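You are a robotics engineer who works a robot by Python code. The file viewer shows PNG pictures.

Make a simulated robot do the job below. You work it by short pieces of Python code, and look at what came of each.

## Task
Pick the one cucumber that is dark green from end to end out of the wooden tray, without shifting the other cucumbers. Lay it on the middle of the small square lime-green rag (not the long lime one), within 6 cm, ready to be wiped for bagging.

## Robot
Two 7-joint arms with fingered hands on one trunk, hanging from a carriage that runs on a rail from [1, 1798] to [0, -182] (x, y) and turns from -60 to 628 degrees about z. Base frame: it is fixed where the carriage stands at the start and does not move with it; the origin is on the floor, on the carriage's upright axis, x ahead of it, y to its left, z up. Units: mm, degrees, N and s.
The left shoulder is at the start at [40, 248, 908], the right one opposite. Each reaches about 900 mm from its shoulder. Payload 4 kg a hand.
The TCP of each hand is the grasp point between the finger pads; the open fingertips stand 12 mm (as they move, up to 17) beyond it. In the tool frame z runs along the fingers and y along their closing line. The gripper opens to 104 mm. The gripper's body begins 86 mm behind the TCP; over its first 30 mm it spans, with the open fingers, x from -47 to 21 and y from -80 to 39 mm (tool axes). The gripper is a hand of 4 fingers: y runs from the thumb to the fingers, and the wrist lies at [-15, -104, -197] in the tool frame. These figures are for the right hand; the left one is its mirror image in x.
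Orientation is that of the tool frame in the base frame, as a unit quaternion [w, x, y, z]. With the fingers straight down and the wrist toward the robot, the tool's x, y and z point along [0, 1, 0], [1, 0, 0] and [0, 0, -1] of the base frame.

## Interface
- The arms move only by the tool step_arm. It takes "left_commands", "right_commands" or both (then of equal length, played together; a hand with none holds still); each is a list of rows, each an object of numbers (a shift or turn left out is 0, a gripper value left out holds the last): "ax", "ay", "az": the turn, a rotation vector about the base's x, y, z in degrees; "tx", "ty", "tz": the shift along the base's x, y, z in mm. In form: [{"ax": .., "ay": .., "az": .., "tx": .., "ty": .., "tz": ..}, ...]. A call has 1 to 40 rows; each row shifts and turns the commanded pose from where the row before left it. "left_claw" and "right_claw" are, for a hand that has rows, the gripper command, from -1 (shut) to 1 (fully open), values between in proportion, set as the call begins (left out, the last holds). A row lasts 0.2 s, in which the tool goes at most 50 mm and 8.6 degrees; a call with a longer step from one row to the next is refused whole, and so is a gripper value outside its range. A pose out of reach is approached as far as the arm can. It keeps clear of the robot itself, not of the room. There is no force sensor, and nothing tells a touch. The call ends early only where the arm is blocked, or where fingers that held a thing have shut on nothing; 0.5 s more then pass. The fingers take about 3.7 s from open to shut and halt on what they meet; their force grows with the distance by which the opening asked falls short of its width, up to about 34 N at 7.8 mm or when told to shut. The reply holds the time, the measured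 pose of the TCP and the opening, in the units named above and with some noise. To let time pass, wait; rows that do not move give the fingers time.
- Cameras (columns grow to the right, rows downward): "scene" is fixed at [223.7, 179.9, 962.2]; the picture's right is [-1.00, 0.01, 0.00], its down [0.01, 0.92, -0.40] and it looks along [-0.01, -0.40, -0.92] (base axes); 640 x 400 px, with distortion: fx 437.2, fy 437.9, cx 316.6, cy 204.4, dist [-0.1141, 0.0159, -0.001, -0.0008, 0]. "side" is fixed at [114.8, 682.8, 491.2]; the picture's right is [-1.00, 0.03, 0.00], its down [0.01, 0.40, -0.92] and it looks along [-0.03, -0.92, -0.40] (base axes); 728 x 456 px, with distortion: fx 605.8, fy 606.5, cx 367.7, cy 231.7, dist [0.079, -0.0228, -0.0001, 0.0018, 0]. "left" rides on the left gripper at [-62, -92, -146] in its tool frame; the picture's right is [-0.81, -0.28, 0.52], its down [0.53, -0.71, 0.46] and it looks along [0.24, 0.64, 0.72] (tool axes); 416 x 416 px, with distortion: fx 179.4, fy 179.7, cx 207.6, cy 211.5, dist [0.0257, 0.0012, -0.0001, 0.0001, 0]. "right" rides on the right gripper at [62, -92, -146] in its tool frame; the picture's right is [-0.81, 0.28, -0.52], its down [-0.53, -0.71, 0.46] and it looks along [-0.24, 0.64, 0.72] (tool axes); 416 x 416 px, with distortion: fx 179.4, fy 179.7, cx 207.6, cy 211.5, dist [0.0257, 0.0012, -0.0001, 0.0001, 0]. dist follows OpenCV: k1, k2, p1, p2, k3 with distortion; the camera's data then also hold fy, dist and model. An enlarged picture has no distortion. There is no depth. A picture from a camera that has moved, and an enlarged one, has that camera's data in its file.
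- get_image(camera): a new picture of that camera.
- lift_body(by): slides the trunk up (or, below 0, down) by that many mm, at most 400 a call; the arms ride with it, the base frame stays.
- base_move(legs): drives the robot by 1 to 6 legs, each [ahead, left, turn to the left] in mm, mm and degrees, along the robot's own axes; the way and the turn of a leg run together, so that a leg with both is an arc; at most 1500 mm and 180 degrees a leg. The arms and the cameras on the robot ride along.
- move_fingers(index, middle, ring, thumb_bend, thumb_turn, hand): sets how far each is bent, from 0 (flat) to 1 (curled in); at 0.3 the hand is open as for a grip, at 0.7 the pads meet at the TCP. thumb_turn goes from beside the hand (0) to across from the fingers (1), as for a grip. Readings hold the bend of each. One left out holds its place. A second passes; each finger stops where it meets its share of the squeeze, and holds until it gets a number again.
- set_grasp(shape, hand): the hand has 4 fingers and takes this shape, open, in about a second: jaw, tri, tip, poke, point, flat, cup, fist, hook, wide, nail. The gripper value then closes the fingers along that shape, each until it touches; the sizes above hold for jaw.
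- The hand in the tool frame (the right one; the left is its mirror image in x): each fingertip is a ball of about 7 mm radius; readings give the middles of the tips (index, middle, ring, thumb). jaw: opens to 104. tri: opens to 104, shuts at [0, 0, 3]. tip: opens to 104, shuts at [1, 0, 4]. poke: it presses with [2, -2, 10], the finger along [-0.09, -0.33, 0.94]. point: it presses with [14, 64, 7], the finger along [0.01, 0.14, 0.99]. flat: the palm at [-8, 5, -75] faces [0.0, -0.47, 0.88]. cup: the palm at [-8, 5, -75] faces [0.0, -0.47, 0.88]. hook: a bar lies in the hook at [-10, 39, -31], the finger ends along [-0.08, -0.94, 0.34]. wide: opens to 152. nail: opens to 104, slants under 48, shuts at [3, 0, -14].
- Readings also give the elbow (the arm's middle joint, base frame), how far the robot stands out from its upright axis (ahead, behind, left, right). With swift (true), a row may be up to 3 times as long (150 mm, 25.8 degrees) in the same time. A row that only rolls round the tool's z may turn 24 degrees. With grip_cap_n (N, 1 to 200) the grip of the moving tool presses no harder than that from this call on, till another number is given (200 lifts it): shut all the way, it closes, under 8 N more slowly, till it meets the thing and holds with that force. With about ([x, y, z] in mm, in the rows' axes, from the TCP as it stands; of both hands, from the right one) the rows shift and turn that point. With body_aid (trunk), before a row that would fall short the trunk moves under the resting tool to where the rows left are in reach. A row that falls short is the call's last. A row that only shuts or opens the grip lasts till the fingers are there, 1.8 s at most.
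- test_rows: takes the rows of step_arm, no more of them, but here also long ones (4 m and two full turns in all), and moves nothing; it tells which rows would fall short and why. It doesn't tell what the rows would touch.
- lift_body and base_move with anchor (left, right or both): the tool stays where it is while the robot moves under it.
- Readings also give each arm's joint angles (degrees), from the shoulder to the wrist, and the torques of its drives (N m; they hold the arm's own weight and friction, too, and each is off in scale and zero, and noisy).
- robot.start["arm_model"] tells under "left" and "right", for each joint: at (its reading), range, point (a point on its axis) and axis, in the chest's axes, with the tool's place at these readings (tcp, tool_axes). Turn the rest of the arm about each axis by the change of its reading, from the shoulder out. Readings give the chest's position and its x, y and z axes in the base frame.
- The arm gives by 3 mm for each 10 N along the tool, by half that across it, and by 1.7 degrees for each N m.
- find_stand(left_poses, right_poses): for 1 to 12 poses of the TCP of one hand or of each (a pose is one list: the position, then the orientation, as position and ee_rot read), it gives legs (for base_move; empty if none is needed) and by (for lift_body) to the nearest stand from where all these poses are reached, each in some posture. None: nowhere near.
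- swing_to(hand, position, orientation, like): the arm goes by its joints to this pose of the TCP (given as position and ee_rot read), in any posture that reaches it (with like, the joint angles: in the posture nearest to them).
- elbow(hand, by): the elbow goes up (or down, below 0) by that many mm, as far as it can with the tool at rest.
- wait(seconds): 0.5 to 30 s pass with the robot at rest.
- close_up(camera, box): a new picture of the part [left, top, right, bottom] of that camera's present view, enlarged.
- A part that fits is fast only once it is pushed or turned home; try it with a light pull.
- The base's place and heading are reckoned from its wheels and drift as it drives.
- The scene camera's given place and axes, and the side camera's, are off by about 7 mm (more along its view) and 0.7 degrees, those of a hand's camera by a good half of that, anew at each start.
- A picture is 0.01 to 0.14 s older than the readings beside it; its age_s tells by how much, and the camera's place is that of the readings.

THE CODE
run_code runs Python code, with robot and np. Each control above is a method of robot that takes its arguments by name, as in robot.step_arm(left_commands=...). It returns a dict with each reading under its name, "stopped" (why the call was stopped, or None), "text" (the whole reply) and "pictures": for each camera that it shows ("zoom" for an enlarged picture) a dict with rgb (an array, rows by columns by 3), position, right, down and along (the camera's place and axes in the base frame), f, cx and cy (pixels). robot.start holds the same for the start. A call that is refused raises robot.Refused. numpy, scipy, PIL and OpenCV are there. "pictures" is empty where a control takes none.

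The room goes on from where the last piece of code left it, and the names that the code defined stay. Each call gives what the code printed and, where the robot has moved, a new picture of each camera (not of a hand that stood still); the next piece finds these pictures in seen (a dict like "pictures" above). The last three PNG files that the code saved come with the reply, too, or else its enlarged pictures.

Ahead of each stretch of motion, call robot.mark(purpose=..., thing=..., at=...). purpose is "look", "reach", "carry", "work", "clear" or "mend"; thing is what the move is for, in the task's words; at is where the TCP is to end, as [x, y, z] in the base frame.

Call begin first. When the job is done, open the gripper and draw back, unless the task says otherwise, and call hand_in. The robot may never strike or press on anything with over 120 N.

Request:
begin()

```text
The code runs in /workdir/runs/start0.
clock: 0.0
left_position: [317.5, -19.1, 323.6]
left_ee_rot: [0.001, 0.707, 0.707, 0.0]
left_opening: 103.8
left_shape: jaw
left_bend: [0.3, 0.3, 0.3, 0.3, 0.97]
left_fingertips: [[-5.3, 58.0, 2.9], [11.1, 59.0, 4.2], [27.7, 60.6, 0.2], [0.6, -58.9, 1.9]]
left_joint angles: [-4.1, 12.3, -58.5, 97.0, -31.1, -67.2, 67.7]
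left_joint torques: [3.39, -5.36, 0.4, 7.78, -0.45, 0.17, 0.05]
left_elbow: [32.6, 289.8, 584.6]
right_position: [261.9, -377.4, 272.3]
right_ee_rot: [-0.001, 0.707, 0.707, -0.001]
right_opening: 103.8
right_shape: jaw
right_bend: [0.3, 0.3, 0.3, 0.3, 0.97]
right_fingertips: [[6.2, 58.8, 2.9], [-11.5, 58.6, 3.7], [-28.6, 58.3, -0.4], [0.1, -59.5, 2.6]]
right_joint angles: [-39.8, 46.0, -13.3, 101.5, -10.2, -20.9, 56.9]
right_joint torques: [-0.56, 7.99, 3.73, 4.94, -0.17, 0.49, 0.03]
right_elbow: [-85.5, -475.5, 711.1]
trunk travel left (down, up): [-30.0, 733.0]
robot x, y, heading: [-4.9, -1.1, 0.0]
stands out: [394.0, 164.0, 363.0, 556.0]
chest position: [0.2, 0.8, 907.4]
chest axes: [[1.0, 0.0, 0.0], [0.0, 1.0, 0.0], [0.0, 0.0, 1.0]]
at 0 s; pictures: scene, right, left, side
```

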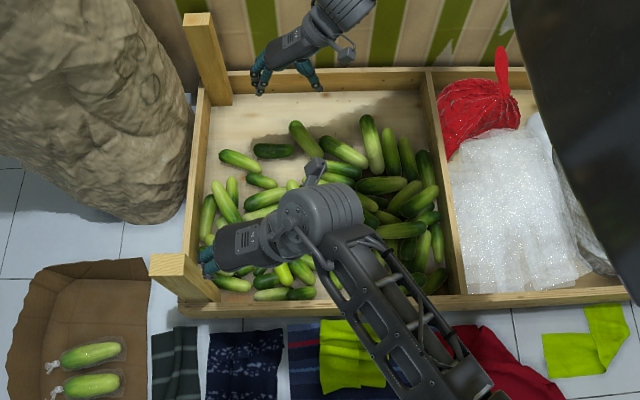

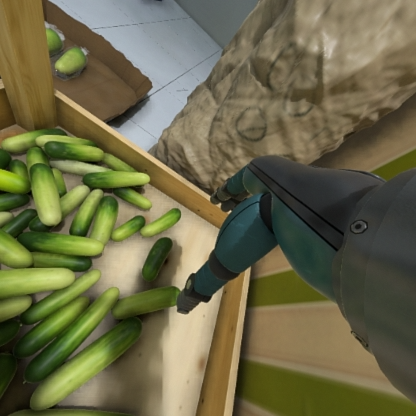

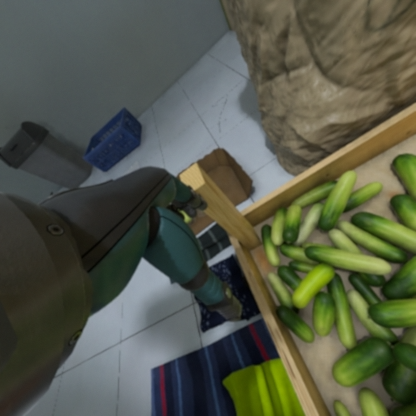

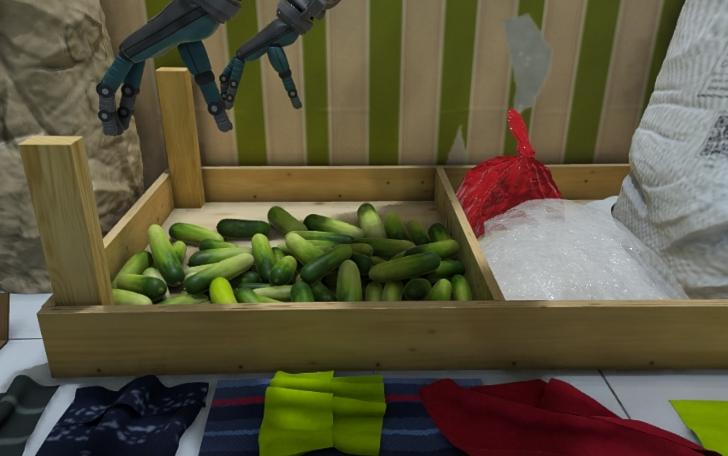

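```python
import numpy as np, cv2
from PIL import Image
print(robot.start.keys())
print(robot.start['arm_model'])
for k,p in robot.start['pictures'].items():
    print(k,{a:b for a,b in p.items() if a!='rgb'})
z1=robot.close_up(camera='scene',box=[200,90,360,190])
z2=robot.close_up(camera='side',box=[160,180,320,280])
z3=robot.close_up(camera='right',box=[100,200,220,320])
for z in (z1,z2,z3):
    p=z['pictures']['zoom'];print(p['rgb'].shape,{a:b for a,b in p.items() if a!='rgb'})
```

```text
dict_keys(['stopped', 'text', 'clock', 'left_position', 'left_ee_rot', 'left_opening', 'left_shape', 'left_bend', 'left_fingertips', 'left_joint angles', 'left_joint torques', 'left_elbow', 'right_position', 'right_ee_rot', 'right_opening', 'right_shape', 'right_bend', 'right_fingertips', 'right_joint angles', 'right_joint torques', 'right_elbow', 'trunk travel left (down, up)', 'robot x, y, heading', 'stands out', 'chest position', 'chest axes', 'pictures', 'arm_model'])
{'left': {'at': [-4.07, 12.33, -58.51, 97.0, -31.08, -67.23, 67.66], 'range': [[-66.0, 170.0], [-23.0, 147.0], [-147.0, 147.0], [2.0, 144.0], [-164.0, 164.0], [-115.0, 115.0], [-172.0, 172.0]], 'point': [[40.0, 176.5, 0.0], [40.0, 248.3, 0.0], [33.2, 269.1, -94.8], [33.1, 292.0, -322.9], [90.6, 199.4, -364.5], [213.1, -4.4, -388.1], [246.2, -4.4, -432.0]], 'axis': [[0.0, -1.0, 0.0], [0.9975, 0.0, -0.071], [0.0694, -0.2136, 0.9745], [-0.8585, -0.5103, -0.0507], [-0.5128, 0.8529, 0.0984], [-0.7388, -0.38, -0.5565], [-0.6017, 0.0, 0.7987]], 'slides': [False, False, False, False, False, False, False], 'tcp': [317.5, -19.4, -585.3], 'tool_axes': [[0.0, 1.0, 0.0], [1.0, 0.0, -0.0002], [-0.0002, 0.0, -1.0]]}, 'right': {'at': [-39.76, 45.97, -13.33, 101.48, -10.24, -20.95, 56.91], 'range': [[-66.0, 170.0], [-23.0, 147.0],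 [-147.0, 147.0], [2.0, 144.0], [-164.0, 164.0], [-115.0, 115.0], [-172.0, 172.0]], 'point': [[40.0, -176.5, 0.0], [40.0, -248.3, 0.0], [-3.3, -318.3, -52.0], [-84.5, -476.6, -196.4], [-13.3, -463.6, -287.8], [158.2, -391.9, -438.0], [191.3, -391.8, -482.0]], 'axis': [[0.0, -1.0, 0.0], [-0.7687, 0.0, 0.6397], [-0.4446, -0.719, -0.5342], [0.6247, -0.6763, 0.3903], [0.7176, 0.3001, -0.6285], [0.6695, -0.546, 0.5037], [0.6015, 0.0006, -0.7989]], 'slides': [False, False, False, False, False, False, False], 'tcp': [262.6, -376.7, -635.3], 'tool_axes': [[-0.0003, 1.0, 0.0005], [1.0, 0.0003, -0.0004], [-0.0004, 0.0005, -1.0]]}}
scene {'position': array([223.7, 179.9, 962.2]), 'right': array([-0.9999,  0.0127,  0.    ]), 'down': array([ 0.0116,  0.918 , -0.3964]), 'along': array([-0.005 , -0.3964, -0.9181]), 'f': 437.2, 'cx': 316.6, 'cy': 204.4, 'fy': 437.9, 'dist': array([-0.1141,  0.0159, -0.001 , -0.0008,  0.    ]), 'model': 'radial', 'age_s': 0.03}
right {'position': array([ 170.6, -314.6,  419.5]), 'right': array([ 0.2754, -0.8108,  0.5166]), 'down': array([-0.7132, -0.5327, -0.4558]), 'along': array([ 0.6447, -0.243 , -0.7248]), 'f': 179.4, 'cx': 207.6, 'cy': 211.5, 'fy': 179.7, 'dist': array([ 0.0257,  0.0012, -0.0001,  0.0001,  0.    ]), 'model': 'radial', 'age_s': 0.054}
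left {'position': array([224.4, -81.6, 469.1]), 'right': array([-0.2732, -0.8114, -0.5167]), 'down': array([-0.7137,  0.5311, -0.4566]), 'along': array([ 0.645 ,  0.244 , -0.7243]), 'f': 179.4, 'cx': 207.6, 'cy': 211.5, 'fy': 179.7, 'dist': array([ 0.0257,  0.0012, -0.0001,  0.0001,  0.    ]), 'model': 'radial', 'age_s': 0.027}
side {'position': array([114.8, 682.8, 491.2]), 'right': array([-0.9996,  0.028 ,  0.    ]), 'down': array([ 0.0112,  0.401 , -0.916 ]), 'along': array([-0.0256, -0.9156, -0.4012]), 'f': 605.8, 'cx': 367.7, 'cy': 231.7, 'fy': 606.5, 'dist': array([ 0.079 , -0.0228, -0.0001,  0.0018,  0.    ]), 'model': 'radial', 'age_s': 0.029}
(397, 640, 3) {'position': array([223.7, 179.9, 962.2]), 'right': array([-0.9999,  0.0127,  0.    ]), 'down': array([ 0.0116,  0.918 , -0.3964]), 'along': array([-0.005 , -0.3964, -0.9181]), 'f': 1709.2, 'cx': 465.7, 'cy': 453.0, 'age_s': 0.03}
(453, 728, 3) {'position': array([114.8, 682.8, 491.2]), 'right': array([-0.9996,  0.028 ,  0.    ]), 'down': array([ 0.0112,  0.401 , -0.916 ]), 'along': array([-0.0256, -0.9156, -0.4012]), 'f': 2752.3, 'cx': 940.7, 'cy': 234.3, 'age_s': 0.029}
(416, 416, 3) {'position': array([ 170.6, -314.6,  419.5]), 'right': array([ 0.2754, -0.8108,  0.5166]), 'down': array([-0.7132, -0.5327, -0.4558]), 'along': array([ 0.6447, -0.243 , -0.7248]), 'f': 627.2, 'cx': 372.5, 'cy': 40.4, 'age_s': 0.054}
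at 0 s; pictures: 002_zoom.png, 003_zoom.png, 004_zoom.png
```

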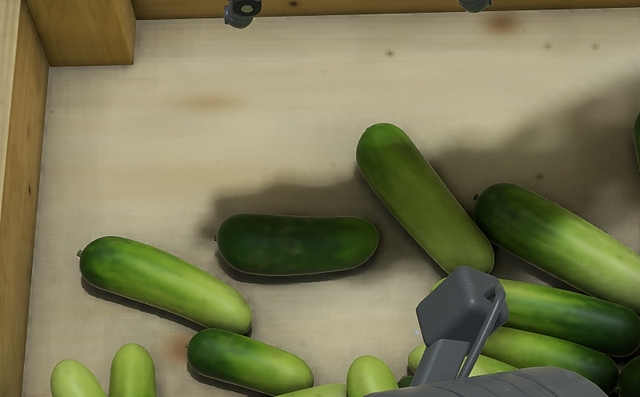

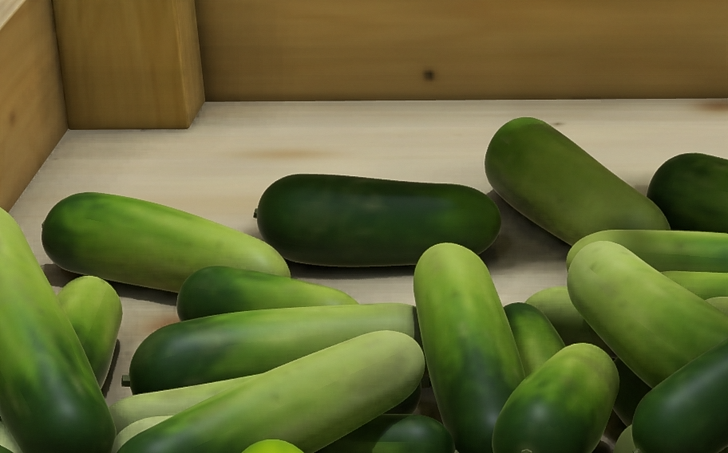

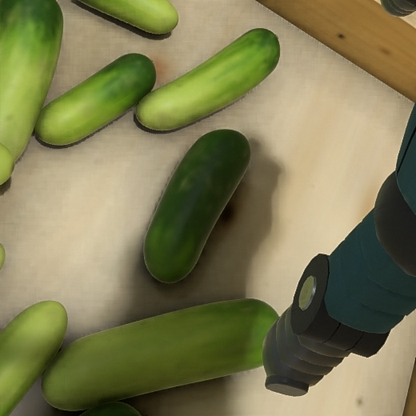

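```python
def ray(p,u,v):
    if 'dist' in p:
        K=np.array([[p['f'],0,p['cx']],[0,p.get('fy',p['f']),p['cy']],[0,0,1]])
        x,y=cv2.undistortPoints(np.array([[[u,v]]],float),K,np.array(p['dist'],float))[0,0]
    else:
        x=(u-p['cx'])/p['f'];y=(v-p['cy'])/p['f']
    d=x*p['right']+y*p['down']+p['along']
    return np.array(p['position']),d/np.linalg.norm(d)
def tri(rs):
    A=np.zeros((3,3));b=np.zeros(3)
    for o,d in rs:
        M=np.eye(3)-np.outer(d,d);A+=M;b+=M@o
    x=np.linalg.solve(A,b)
    return x.round(1),[round(float(np.linalg.norm(np.cross(x-o,d))),1) for o,d in rs]
def onz(r,z):
    o,d=r;return (o+d*(z-o[2])/d[2]).round(1)
def proj(p,X):
    q=np.array(X,float)-p['position'];c=np.array([q@p['right'],q@p['down'],q@p['along']])
    K=np.array([[p['f'],0,p['cx']],[0,p.get('fy',p['f']),p['cy']],[0,0,1]])
    return cv2.projectPoints(c.reshape(1,3),np.zeros(3),np.zeros(3),K,np.array(p.get('dist',np.zeros(5)),float))[0].ravel()
P1,P2,P3=[z['pictures']['zoom'] for z in (z1,z2,z3)]
S=robot.start['pictures']
print('stem',tri([ray(P1,215,238),ray(P2,256,213)]))
print('center',tri([ray(P1,297,245),ray(P2,378,222),ray(P3,194,203)]))
print('center',tri([ray(P1,297,245),ray(P2,378,222)]))
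print('end',tri([ray(P1,379,240),ray(P2,501,220)]))
print('post corner',tri([ray(P1,134,65),ray(P2,189,128)]),tri([ray(P1,49,67),ray(P2,67,129)]))
z4=robot.close_up(camera='scene',box=[270,290,450,400])
z5=robot.close_up(camera='side',box=[220,340,420,456])
z6=robot.close_up(camera='scene',box=[480,290,640,400])
```

```text
stem (array([ 369.2, -362.8,   45.8]), [2.5, 2.5])
center (array([ 319.9, -369.3,   35.4]), [6.1, 3.1, 3.9])
center (array([ 318.9, -358.9,   42.9]), [2.4, 2.4])
end (array([ 268.7, -362.5,   41.6]), [2.0, 2.0])
post corner (array([ 430.9, -506. ,   27.8]), [3.2, 3.2]) (array([ 486.4, -504.6,   28.5]), [3.4, 3.4])
at 0 s; pictures: 005_zoom.png, 006_zoom.png, 007_zoom.png
```

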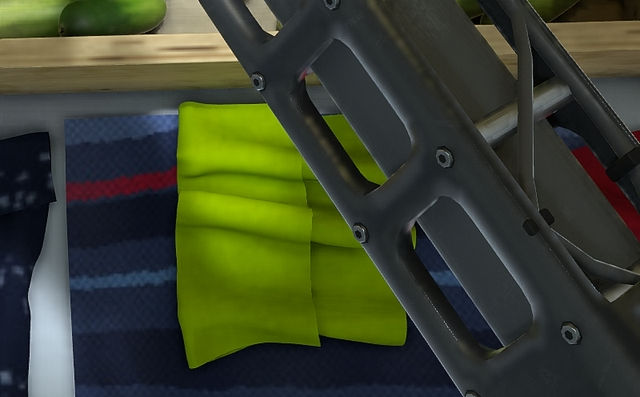

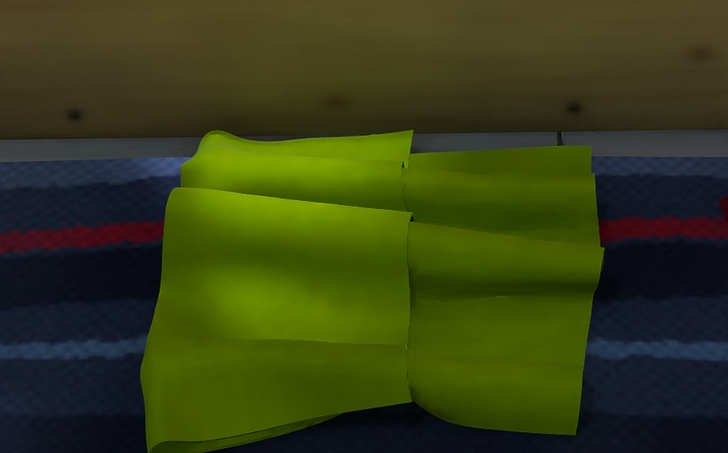

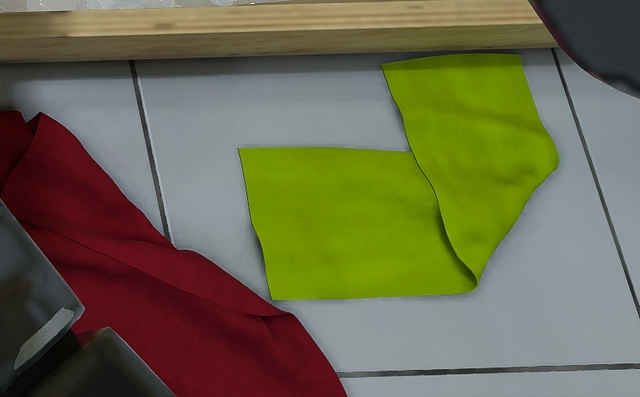

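```python
P4,P5,P6=[z['pictures']['zoom'] for z in (z4,z5,z6)]
for n,a,b in [('flap near corner',(320,346),(411,402)),('near right',(405,345),(576,434)),('near left',(190,367),(150,452)),('far left',(181,103),(208,131)),('ridge',(312,209),(412,212))]:
    print(n,tri([ray(P4,*a),ray(P5,*b)]))
print('far right',onz(ray(P5,591,146),8))
sc,sd=S['scene'],S['side']
print('long rag',[onz(ray(P6,*a),0) for a in [(238,148),(272,299),(477,290),(558,163),(520,54),(382,64)]])
for n,a,b in [('near post top A',(150,276),(19,143)),('near post top B',(184,275),(72,143)),('near post top C',(185,254),(82,136)),('far post',(183,25),(156,70)),('far post',(210,25),(186,70)),('front wall/divider',(463,295),(499,301)),('back wall/divider',(428,70),(440,168))]:
    print(n,tri([ray(sc,*a),ray(sd,*b)]))
# check the cameras against the fingertips
from scipy.spatial.transform import Rotation as R
def Rq(q): return R.from_quat([q[1],q[2],q[3],q[0]])
def tips(r,h): return np.array(r[h+'_position'])+Rq(r[h+'_ee_rot']).apply(np.array(r[h+'_fingertips']))
za=robot.close_up(camera='scene',box=[235,40,345,110])['pictures']['zoom']
zb=robot.close_up(camera='side',box=[200,40,330,120])['pictures']['zoom']
zc=robot.close_up(camera='right',box=[150,160,310,320])['pictures']['zoom']
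for i,p in enumerate((za,zb,zc)):
    im=p['rgb'].copy()
    for t in tips(robot.start,'right'):
        u=proj(p,t);cv2.circle(im,(int(u[0]),int(u[1])),3,(255,0,0),-1)
    Image.fromarray(im).save(f'chk{i}.png')
```

```text
flap near corner (array([135.9, 179.4,  23. ]), [1.8, 1.8])
near right (array([ 86.1, 179.5,  10. ]), [3.3, 3.3])
near left (array([211.2, 189.7,  15.9]), [1.6, 1.6])
far left (array([212.4,  39.4,  16.7]), [0.0, 0.0])
ridge (array([137.4, 104.5,  32.1]), [1.7, 1.7])
far right [77.9 40.1  8. ]
long rag [array([-274.1,   82.5,    0. ]), array([-274.9,  177.7,    0. ]), array([-411. ,  173.9,    0. ]), array([-489.7,   95. ,    0. ]), array([-486.4,   21.7,    0. ]), array([-387.6,   27.4,    0. ])]
near post top A (array([478.4,  14.8, 308.8]), [1.2, 1.2])
near post top B (array([424.3,  12.9, 308.4]), [1.8, 1.8])
near post top C (array([426.7, -21. , 307.4]), [1.4, 1.4])
far post (array([ 485.3, -508.6,  306.4]), [4.4, 4.4])
far post (array([ 428.7, -505.2,  307.1]), [4.2, 4.2])
front wall/divider (array([-72.8,   8.6,  97. ]), [0.5, 0.5])
back wall/divider (array([ -73.4, -566.4,   91. ]), [2.7, 2.7])
at 0 s; pictures: chk0.png, chk1.png, chk2.png
```

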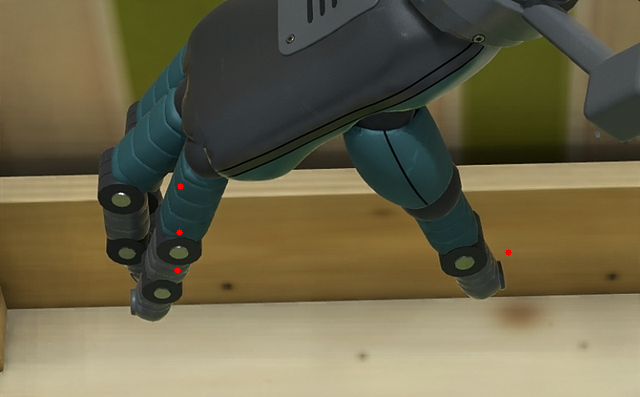

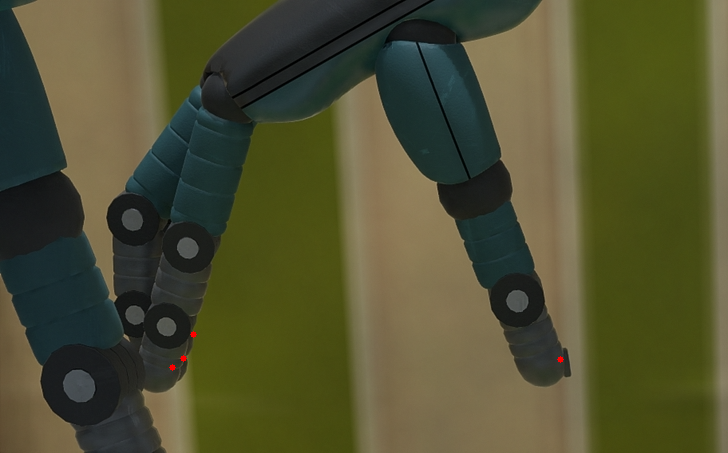

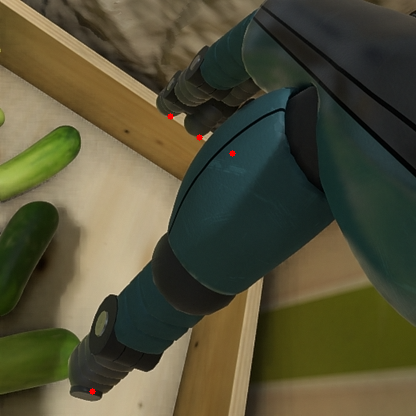

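```python
zd=robot.close_up(camera='scene',box=[170,220,280,290])['pictures']['zoom']
ze=robot.close_up(camera='side',box=[85,60,245,160])['pictures']['zoom']
zf=robot.close_up(camera='right',box=[120,195,200,275])['pictures']['zoom']
for i,p in enumerate((zd,ze)):
    im=p['rgb'].copy()
    for t in tips(robot.start,'left'):
        u=proj(p,t);print(u);cv2.circle(im,(int(u[0]),int(u[1])),3,(255,0,0),-1)
    Image.fromarray(im).save(f'chk{i}.png')
zg=robot.close_up(camera='right',box=[0,60,240,300])['pictures']['zoom']
Image.fromarray(zg['rgb']).resize((832,832),Image.LANCZOS).save('chk2.png')
```

```text
[275.51591686 161.90391872]
[268.14287767 220.94264175]
[254.09899909 276.63830753]
[699.71515747 176.4501925 ]
[185.2405959  289.91240546]
[160.28485524 310.77476425]
[127.94514799 311.5944934 ]
[638.35326967 289.20337048]
at 0 s; pictures: chk0.png, chk1.png, chk2.png
```

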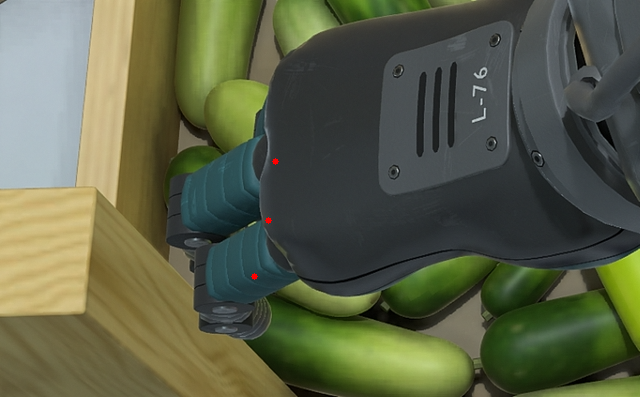

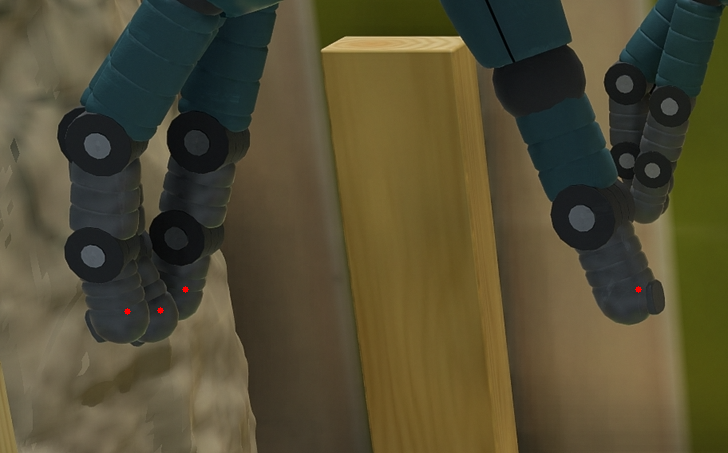

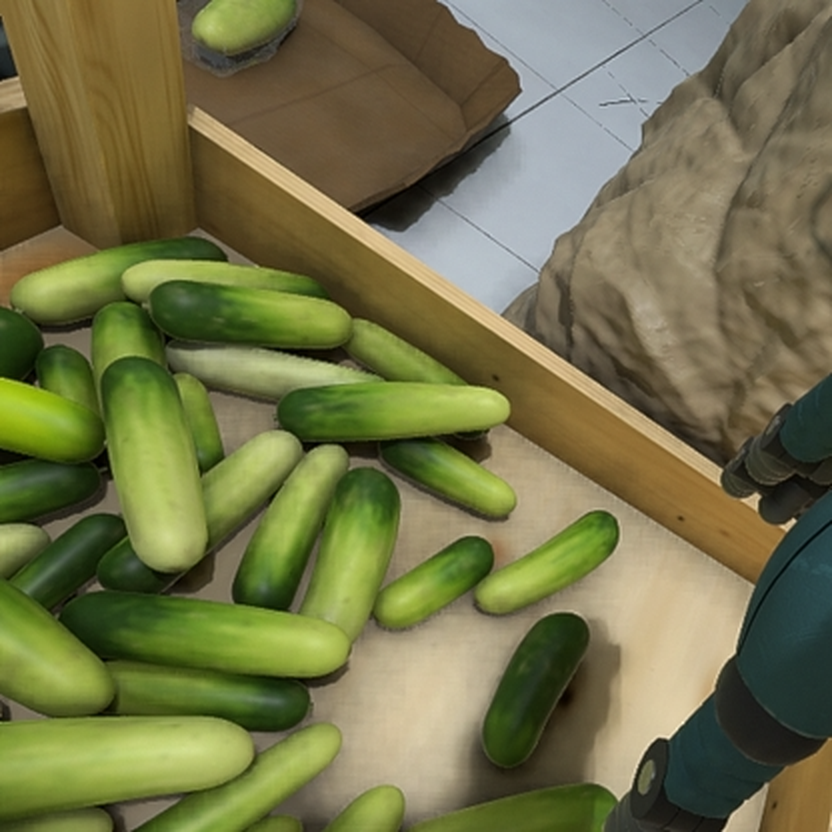

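```python
from scipy.optimize import least_squares
TR,TL=tips(robot.start,'right'),tips(robot.start,'left')
known=[(0,za,(152,303),TR[0]),(0,za,(483,279),TR[3]),(1,zb,(160,371),TR[0]),(1,zb,(542,363),TR[3]),(0,zd,(243,313),TL[2]),
(1,ze,(119,314),TL[2]),(1,ze,(152,314),TL[1]),(1,ze,(178,294),TL[0]),(1,ze,(628,293),TL[3]),(2,zc,(171,102),TR[0]),(2,zc,(92,374),TR[3])]
h=lambda a,b:(a/2-.25,b/2-.25)
unk={'T stem cap':[(0,P1,(245,241)),(1,P2,(300,218)),(2,P3,(220,159))],
'T end cap':[(0,P1,(353,241)),(1,P2,(465,221)),(2,P3,(171,255))],
'T mid':[(0,P1,(298,246)),(1,P2,(380,223)),(2,P3,(190,201))],
'stem':[(0,P1,(215,238)),(1,P2,(256,213))],
'A dark':[(0,P1,(105,262)),(1,P2,(78,230)),(2,P3,(257,51))],
'A light':[(0,P1,(227,313)),(2,P3,(157,110))],
'B dark':[(0,P1,(211,354)),(1,P2,(212,301)),(2,P3,(134,75))],
'B light':[(0,P1,(292,377)),(2,P3,(58,123))],
'C far':[(0,P1,(385,152)),(1,P2,(526,158)),(2,P3,(247,335))],
'C near':[(0,P1,(466,252)),(2,P3,(75,378))],
'post1':[(0,P1,(134,65)),(1,P2,(189,128))],'post2':[(0,P1,(49,67)),(1,P2,(67,129))],
'rag flap':[(0,P4,(320,346)),(1,P5,(411,402))],'rag nr':[(0,P4,(405,345)),(1,P5,(576,434))],'rag nl':[(0,P4,(190,367)),(1,P5,(150,452))],'rag fl':[(0,P4,(181,103)),(1,P5,(208,131))],'rag ridge':[(0,P4,(312,209)),(1,P5,(412,212))],
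'npA':[(0,sc,(150,276)),(1,sd,(19,143))],'npB':[(0,zd,(85,314)),(1,sd,(72,143))],'npC':[(0,zd,(96,187)),(1,sd,(82,136))]}
def corr(p,c):
    r=R.from_rotvec(np.radians(c[3:]));q=dict(p)
    q['position']=p['position']+c[:3]
    for k in('right','down','along'):q[k]=r.apply(p[k])
    return q
X0=np.array([tri([ray(p,*u) for _,p,u in v])[0] for v in unk.values()])
def res(x):
    C=x[:18].reshape(3,6);X=x[18:].reshape(-1,3);out=[]
    for i,s in enumerate((1,1,.55)): out+=list(C[i,:3]/(5*s))+list(C[i,3:]/(.5*s))
    for c,p,u,T in known:
        o,d=ray(corr(p,C[c]),*u);out+=list(np.cross(T-o,d)/1.3)
    for v,T in zip(unk.values(),X):
        for c,p,u in v:
            o,d=ray(corr(p,C[c]),*u);out+=list(np.cross(T-o,d)/1.2)
    return np.array(out)
s=least_squares(res,np.r_[np.zeros(18),X0.ravel()])
C=s.x[:18].reshape(3,6);print(C.round(2),s.cost)
XX=dict(zip(unk,s.x[18:].reshape(-1,3)))
for k,v in XX.items():print(k,v.round(1))
print('dia',59/1709*((XX['T mid']-sc['position'])@sc['along']),88/2752*((XX['T mid']-sd['position'])@sd['along']))
print('far right',onz(ray(corr(P5,C[1]),591,146),6))
```

```text
[[-2.03 -2.89  3.01 -0.3  -0.17 -0.96]
 [ 0.31  2.71  2.82  0.01  0.36 -0.21]
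 [-3.62 -2.72 -2.27 -0.18  0.1  -0.01]] 15.176331273061027
T stem cap [ 346.3 -378.3   37.3]
T end cap [ 279.  -378.2   35.5]
T mid [ 312.9 -373.9   36.8]
stem [ 365.1 -380.6   38.7]
A dark [ 434.  -365.8   37.6]
A light [ 356.1 -328.5   34.7]
B dark [ 367.4 -303.    34.1]
B light [ 316.8 -284.2   35. ]
C far [ 258.5 -439.2   39.5]
C near [ 207.5 -363.6   41.4]
post1 [ 426.7 -528.4   19.2]
post2 [ 483.7 -528.8   18.9]
rag flap [133.8 172.7  16.4]
rag nr [ 83.3 173.7   4. ]
rag nl [210.4 181.8   7.7]
rag fl [209.8  30.    9.9]
rag ridge [134.5  97.2  26.4]
npA [480.4   2.7 305.3]
npB [425.5   2.5 305.8]
npC [427.8 -34.2 304.1]
dia 36.8945110259869 36.60453527665255
far right [72.4 36.5  6. ]
at 0 s; pictures: none, as the robot has not moved
```

```python
R0=R.from_matrix(np.array([[0,1,0],[1,0,0],[0,0,-1]]).T)
def Q(r):
    q=r.as_quat();return [float(q[3]),float(q[0]),float(q[1]),float(q[2])]
def Rz(a): return R.from_euler('z',a,degrees=True)
def pose(p,yaw): return list(map(float,p))+Q(Rz(yaw)*R0)
def fs(ps):
    try:
        r=robot.find_stand(right_poses=ps);return r['text']
    except Exception as e: return repr(e)
print('pick -90',fs([pose([319,-376,36],-90),pose([319,-376,180],-90)]))
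print('pick +90',fs([pose([305,-376,36],90),pose([305,-376,180],90)]))
for y in (-90,-45,0,45,90):
    print('place',y,fs([pose([143,105,30],y),pose([143,105,180],y)]))
    print('both',y,fs([pose([319,-376,36],-90),pose([143,105,30],y)]))
print(robot.test_rows(right_commands=[dict(tx=57,ty=0,tz=-100,az=-90),dict(tz=-136)])['text'])
```

```text
pick -90 legs: None
by: None
pick +90 legs: None
by: None
place -90 legs: None
by: None
both -90 legs: None
by: None
place -45 legs: None
by: None
both -45 legs: None
by: None
place 0 legs: None
by: None
both 0 legs: None
by: None
place 45 legs: None
by: None
both 45 legs: None
by: None
place 90 legs: None
by: None
both 90 legs: None
by: None
right hand would fall short: row 2 (row 2: the arm is stretched; short by 49.0 mm and 0.0 degrees; no clear posture reaches the last pose from here; with body_aid the robot looks for a place from which the rows are in reach)
right fingertips at the last pose, as now bent (base frame): [[326.0, -435.0, 34.0], [309.0, -436.0, 33.0], [292.0, -436.0, 37.0], [320.0, -318.0, 35.0]]
at 0 s; pictures: scene, side
```

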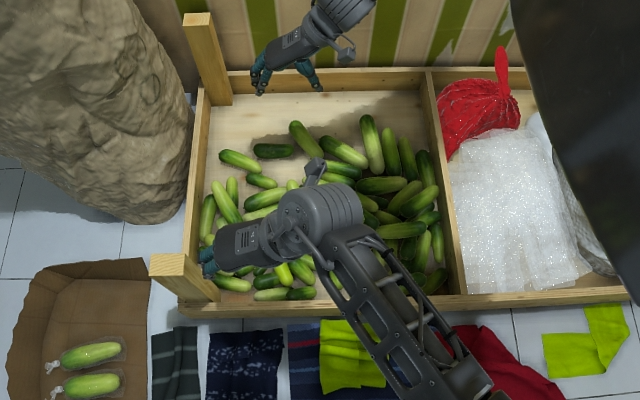

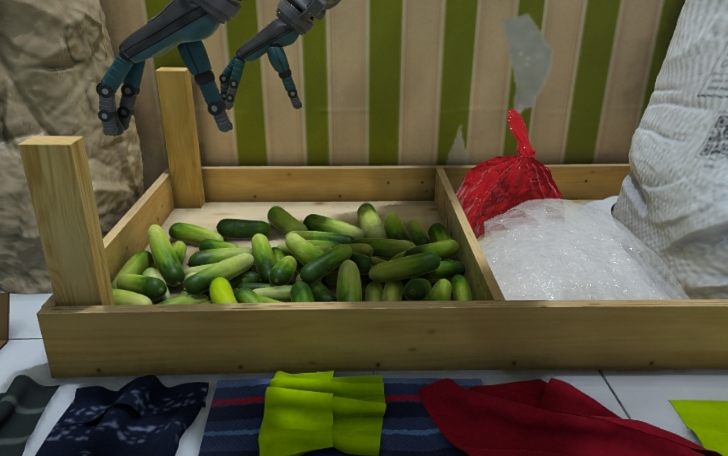

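```python
AM=robot.start['arm_model']
def fk(q,hd='right',full=False):
    m=AM[hd];Rr=np.eye(3);t=np.zeros(3);pts=[]
    for i in range(7):
        a=np.array(m['axis'][i]);a=a/np.linalg.norm(a);p=np.array(m['point'][i])
        pts.append(Rr@p+t)
        Ri=R.from_rotvec(a*np.radians(q[i]-m['at'][i])).as_matrix()
        t=Rr@(p-Ri@p)+t;Rr=Rr@Ri
    P=Rr@np.array(m['tcp'])+t;Rt=Rr@np.array(m['tool_axes']).T
    return (P,Rt,pts) if full else (P,Rt)
def ik(P,Rt,stand,q0=None,hd='right',emin=2):
    y,th,z=stand;Rc=Rz(th);Pc=Rc.inv().apply(np.array(P,float)-[0,y,z]);Rtc=(Rc.inv()*Rt)
    m=AM[hd];lo,hi=np.array(m['range']).T.copy();lo[3]=emin
    q0=np.clip(np.array(m['at'] if q0 is None else q0,float),lo+.1,hi-.1)
    def f(q):
        p,r=fk(q,hd);return np.r_[p-Pc,500*(R.from_matrix(r)*Rtc.inv()).as_rotvec(),0.005*(q-q0)]
    s=least_squares(f,q0,bounds=(lo,hi))
    return s.x.round(0),round(float(np.linalg.norm(s.fun[:6])),1)
print(ik([319,-376,36],Rz(-90)*R0,(0,0,907)))
for th in (0,10,20,30,40,50,60):
    for y in (0,-80):
        print(th,y,ik([319,-376,34],Rz(-90)*R0,(y,th,878)),ik([305,-376,34],Rz(90)*R0,(y,th,878)))
for z in (50,70,100): print(z,fs([pose([319,-376,z],-90)]),fs([pose([143,105,z],0)]))
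```

```text
(array([ 16.,   0.,  17.,  10., -75., -40., 138.]), 44.2)
0 0 (array([ 17.,   2.,   2.,  10., -59., -42., 138.]), 19.8) (array([ 22.,  23., -73.,  10., -40.,  53.,  29.]), 59.8)
0 -80 (array([ 17.,  -4.,  -0.,  10., -61., -48., 143.]), 21.4) (array([ 21.,  17., -68.,  10., -47.,  49.,  33.]), 40.3)
10 0 (array([ 13.,   7.,  -7.,  10., -44., -42., 143.]), 5.7) (array([ 13.,  27., -56.,  10., -43.,  54.,  26.]), 49.0)
10 -80 (array([ 14.,   0.,  -9.,  10., -47., -48., 147.]), 6.3) (array([ 15.,  21., -65.,  10., -37.,  49.,  28.]), 27.9)
20 0 (array([  1.,  12., -10.,  24., -29., -45., 143.]), 0.0) (array([  4.,  29., -47.,  10., -37.,  54.,  21.]), 43.5)
20 -80 (array([  2.,   6., -13.,  26., -31., -52., 147.]), 0.0) (array([  8.,  24., -55.,  10., -32.,  49.,  23.]), 20.3)
30 0 (array([ -9.,  13.,  -2.,  32., -26., -46., 144.]), 0.0) (array([ -5.,  30., -44.,  10., -25.,  55.,  17.]), 43.8)
30 -80 (array([ -7.,   8.,  -5.,  35., -29., -53., 147.]), 0.0) (array([ -1.,  25., -39.,  10., -33.,  51.,  19.]), 17.9)
40 0 (array([-16.,  13.,   4.,  33., -23., -43., 147.]), 0.0) (array([-14.,  29., -33.,  10., -21.,  57.,  13.]), 49.6)
40 -80 (array([-15.,   8.,   2.,  39., -25., -52., 149.]), 0.0) (array([ -9.,  25., -37.,  10., -20.,  52.,  15.]), 20.8)
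50 0 (array([-21.,  12.,   9.,  31., -20., -39., 151.]), 0.0) (array([-23.,  25., -11.,  10., -29.,  59.,  11.]), 60.8)
50 -80 (array([-20.,   7.,   7.,  40., -22., -50., 152.]), 0.0) (array([-18.,  23., -19.,  10., -25.,  54.,  12.]), 28.8)
60 0 (array([-22.,  11.,  10.,  22., -16., -32., 157.]), 0.0) (array([-29.,  23., -24.,  10.,  -4.,  60.,   7.]), 76.6)
60 -80 (array([-25.,   6.,  12.,  39., -19., -46., 155.]), 0.0) (array([-25.,  20., -17.,  10., -14.,  56.,   9.]), 41.4)
50 legs: None
by: None legs: None
by: None
70 legs: [[-0.1, -178.6, 0.0], [0.0, 0.0, 60.0]]
by: 0.0 legs: [[0.1, 299.7, 0.0]]
by: 0.0
100 legs: [[0.0, 0.0, 30.0]]
by: 0.0 legs: [[0.1, 299.7, 0.0]]
by: 0.0
at 0 s; pictures: scene, side
```

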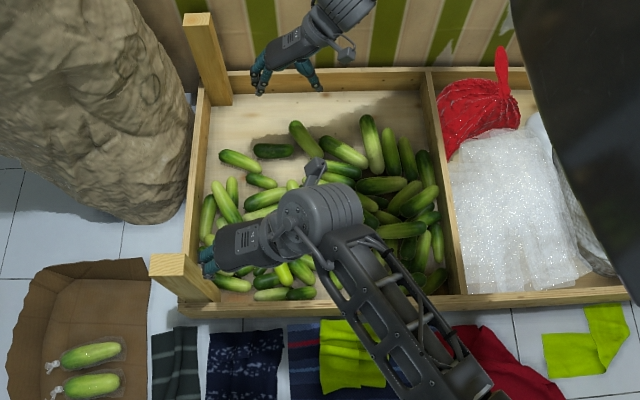

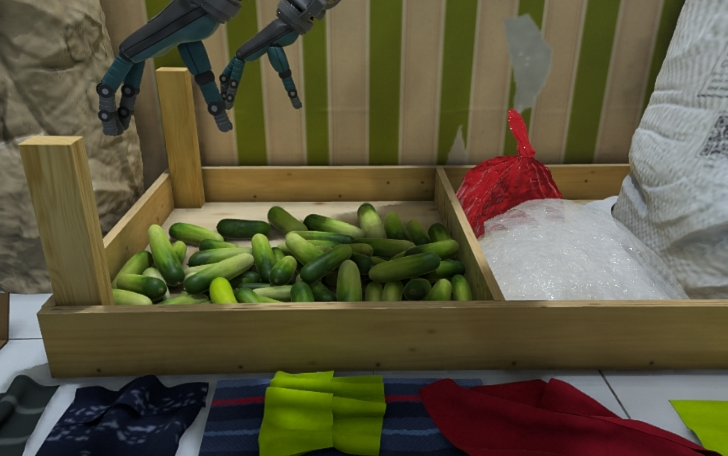

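```python
def show(r,keys=('stopped','right_position','right_ee_rot','right_opening','right_bend','right_fingertips','right_joint angles','right_elbow','left_position','trunk travel left (down, up)','robot x, y, heading','chest position','chest axes')):
    for k in keys: print(k,r.get(k))
robot.mark(purpose='reach',thing='dark green cucumber',at=[319,-376,36])
r=robot.base_move(legs=[[0,0,35]],anchor='right');show(r)
if not r['stopped']:
    r=robot.lift_body(by=-30);show(r)
    p=np.array(r['right_position']);d=np.array([319,-376,110])-p
    print(robot.test_rows(right_commands=[dict(tx=d[0],ty=d[1],tz=d[2],az=-90),dict(tz=-76)])['text'])
```

```text
stopped None
right_position [262.7, -376.7, 272.7]
right_ee_rot [-0.001, 0.708, 0.706, 0.0]
right_opening 103.8
right_bend [0.3, 0.3, 0.3, 0.3, 0.97]
right_fingertips [[6.2, 58.8, 2.9], [-11.5, 58.6, 3.7], [-28.6, 58.3, -0.4], [0.1, -59.5, 2.6]]
right_joint angles [-65.5, 16.2, 14.8, 101.4, -21.4, -7.4, 60.9]
right_elbow [-54.6, -412.5, 754.5]
left_position [293.4, 122.6, 322.8]
trunk travel left (down, up) [-30.0, 733.0]
robot x, y, heading [-2.0, -1.1, 26.1]
chest position [0.2, 0.7, 907.4]
chest axes [[0.8974, 0.4412, 0.0], [-0.4412, 0.8974, 0.0], [0.0, 0.0, 1.0]]
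stopped None
right_position [261.9, -378.1, 243.6]
right_ee_rot [-0.001, 0.708, 0.706, 0.0]
right_opening 103.8
right_bend [0.3, 0.3, 0.3, 0.3, 0.97]
right_fingertips [[6.2, 58.8, 2.9], [-11.5, 58.6, 3.7], [-28.6, 58.3, -0.4], [0.1, -59.5, 2.6]]
right_joint angles [-65.6, 16.2, 14.8, 101.5, -21.3, -7.4, 60.7]
right_elbow [-49.1, -413.5, 724.2]
left_position [294.4, 122.3, 293.4]
trunk travel left (down, up) [0.0, 763.0]
robot x, y, heading [-2.0, -1.1, 26.1]
chest position [0.6, 0.5, 878.5]
chest axes [[0.8974, 0.4411, 0.0], [-0.4411, 0.8974, -0.0001], [-0.0001, 0.0, 1.0]]
every row is in reach
right fingertips at the last pose, as now bent (base frame): [[325.0, -433.0, 30.0], [308.0, -434.0, 29.0], [291.0, -434.0, 33.0], [319.0, -316.0, 32.0]]
at 5 s; pictures: scene, right, left, side
```

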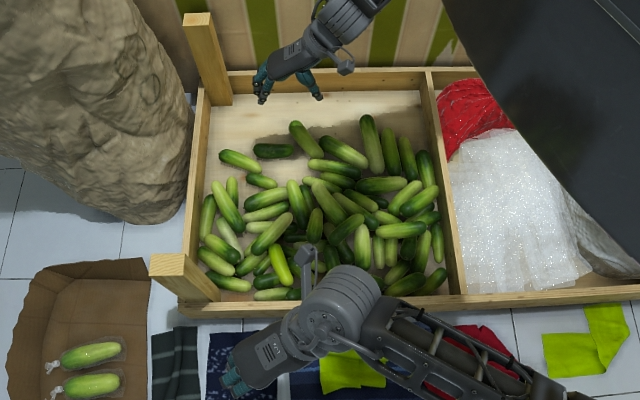

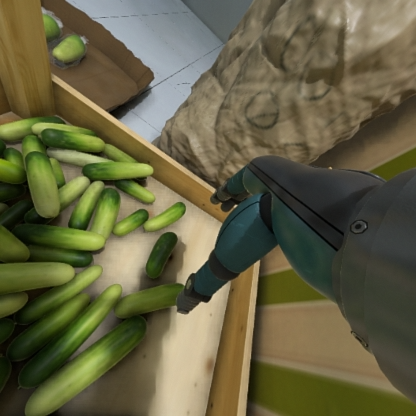

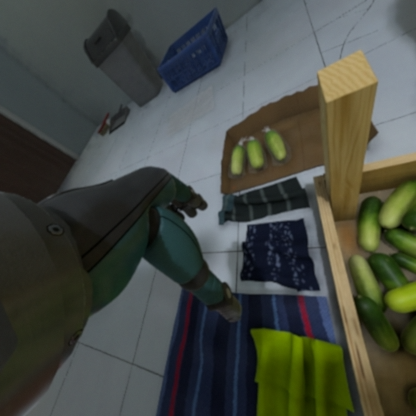

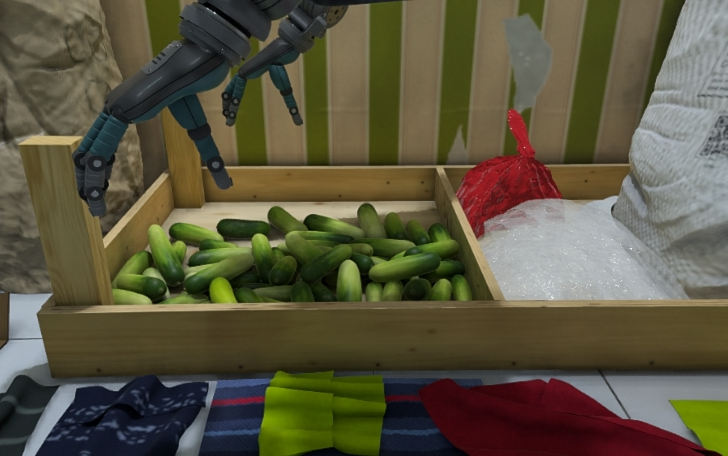

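```python
REF=dict(seen)
ref_sc=robot.close_up(camera='scene',box=[170,105,480,305])['pictures']['zoom']
ref_sd=robot.close_up(camera='side',box=[100,150,480,330])['pictures']['zoom']
zl=robot.close_up(camera='left',box=[230,286,360,416])['pictures']['zoom']
Image.fromarray(ref_sc['rgb']).resize((1280,int(ref_sc['rgb'].shape[0]*1280/ref_sc['rgb'].shape[1])),Image.LANCZOS).save('a.png')
Image.fromarray(ref_sd['rgb']).resize((1456,ref_sd['rgb'].shape[0]*2),Image.LANCZOS).save('b.png')
Image.fromarray(zl['rgb']).resize((832,832),Image.LANCZOS).save('c.png')
```

```text
at 5 s; pictures: a.png, b.png, c.png
```

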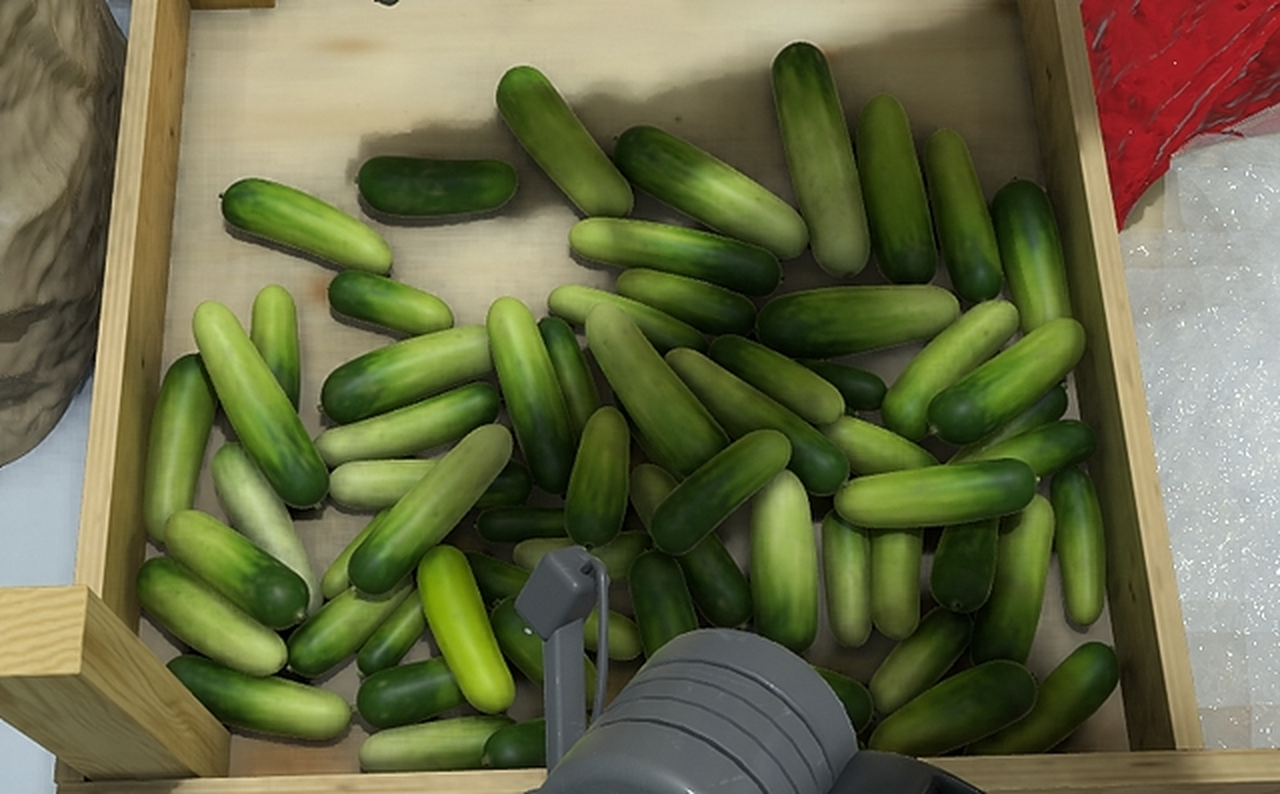

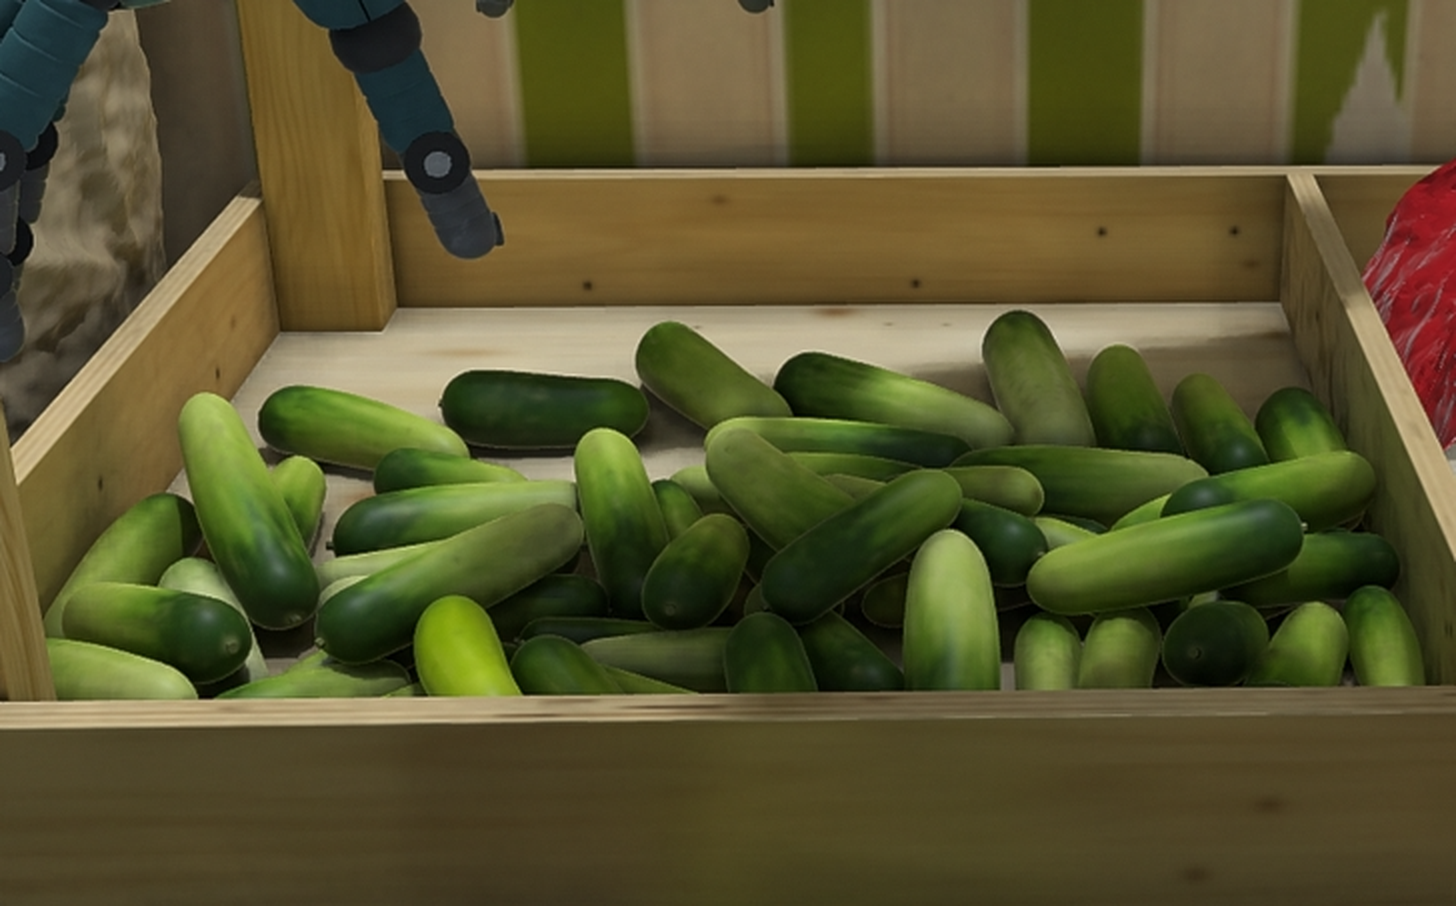

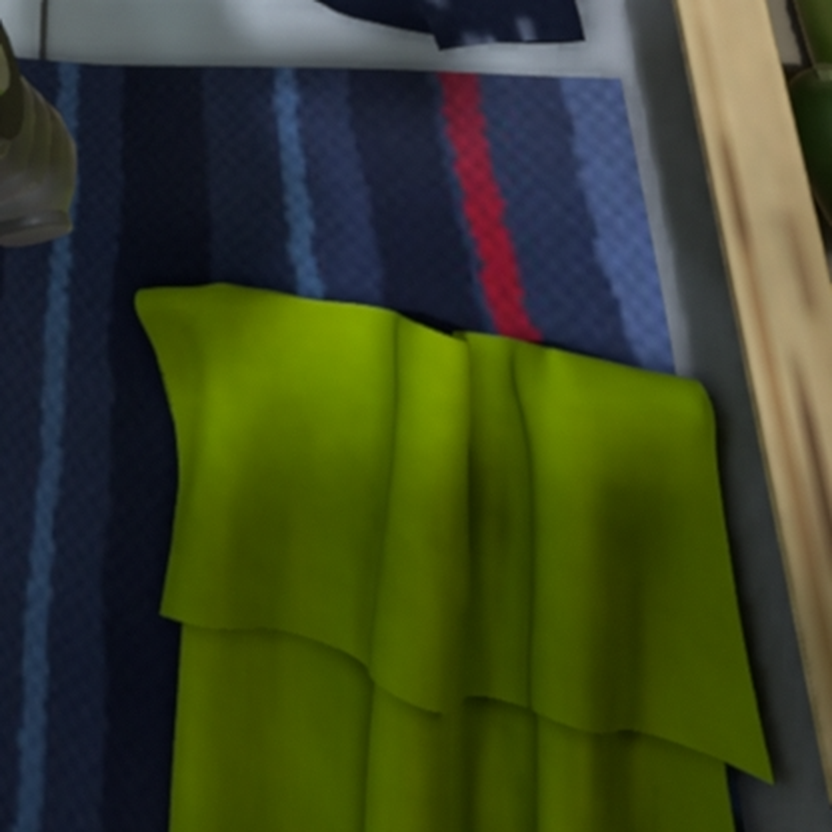

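```python
cur=dict(p=np.array([262.4,-377.3,243.2]),R=R0)
def mkrows(ps,Rs,p0=None,Rr=None):
    p=cur['p'] if p0 is None else p0;Rr=cur['R'] if Rr is None else Rr;rows=[]
    for q,Rn in zip(ps,Rs):
        d=q-p;a=np.degrees((Rn*Rr.inv()).as_rotvec())
        rows.append(dict(tx=float(d[0]),ty=float(d[1]),tz=float(d[2]),ax=float(a[0]),ay=float(a[1]),az=float(a[2])));p,Rr=q,Rn
    return rows
def ease(n):
    w=np.minimum(1,np.minimum(np.arange(1,n+1),np.arange(n,0,-1))/2.5);return np.cumsum(w)/w.sum()
def line(P,Rt,n):
    P=np.array(P,float);s=ease(n);rv=(Rt*cur['R'].inv()).as_rotvec()
    return [cur['p']+(P-cur['p'])*t for t in s],[R.from_rotvec(rv*t)*cur['R'] for t in s]
def go(ps,Rs,**kw):
    r=robot.step_arm(right_commands=mkrows(ps,Rs),**kw);cur['p'],cur['R']=np.array(ps[-1]),Rs[-1];return r
RG=Rz(-90)*R0
ps,Rs=line([319,-376,90],RG,13)
t=robot.test_rows(right_commands=mkrows(ps,Rs)+[dict(tz=-56)]);print(t['text'])
if 'every row' in t['text']:
    robot.mark(purpose='reach',thing='dark green cucumber',at=[319,-376,36])
    r=go(ps,Rs,right_claw=0.25);show(r)
```

```text
every row is in reach
right fingertips at the last pose, as now bent (base frame): [[325.0, -434.0, 31.0], [308.0, -435.0, 30.0], [291.0, -435.0, 34.0], [319.0, -317.0, 32.0]]
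stopped None
right_position [318.7, -376.6, 90.2]
right_ee_rot [0.0, 1.0, -0.002, 0.001]
right_opening 64.2
right_bend [0.45, 0.45, 0.45, 0.45, 0.99]
right_fingertips [[6.0, 39.1, 4.0], [-10.9, 40.4, 4.3], [-26.5, 39.8, 0.0], [-0.7, -40.1, 3.7]]
right_joint angles [-19.4, 2.5, 19.5, 60.5, -35.3, -54.2, 122.2]
right_elbow [82.1, -259.9, 565.5]
left_position [294.0, 122.5, 293.2]
trunk travel left (down, up) [0.0, 763.0]
robot x, y, heading [-2.0, -1.1, 26.1]
chest position [-0.3, -0.1, 878.8]
chest axes [[0.8974, 0.4411, -0.0001], [-0.4411, 0.8974, 0.0001], [0.0002, -0.0001, 1.0]]
at 8 s; pictures: scene, right, side
```

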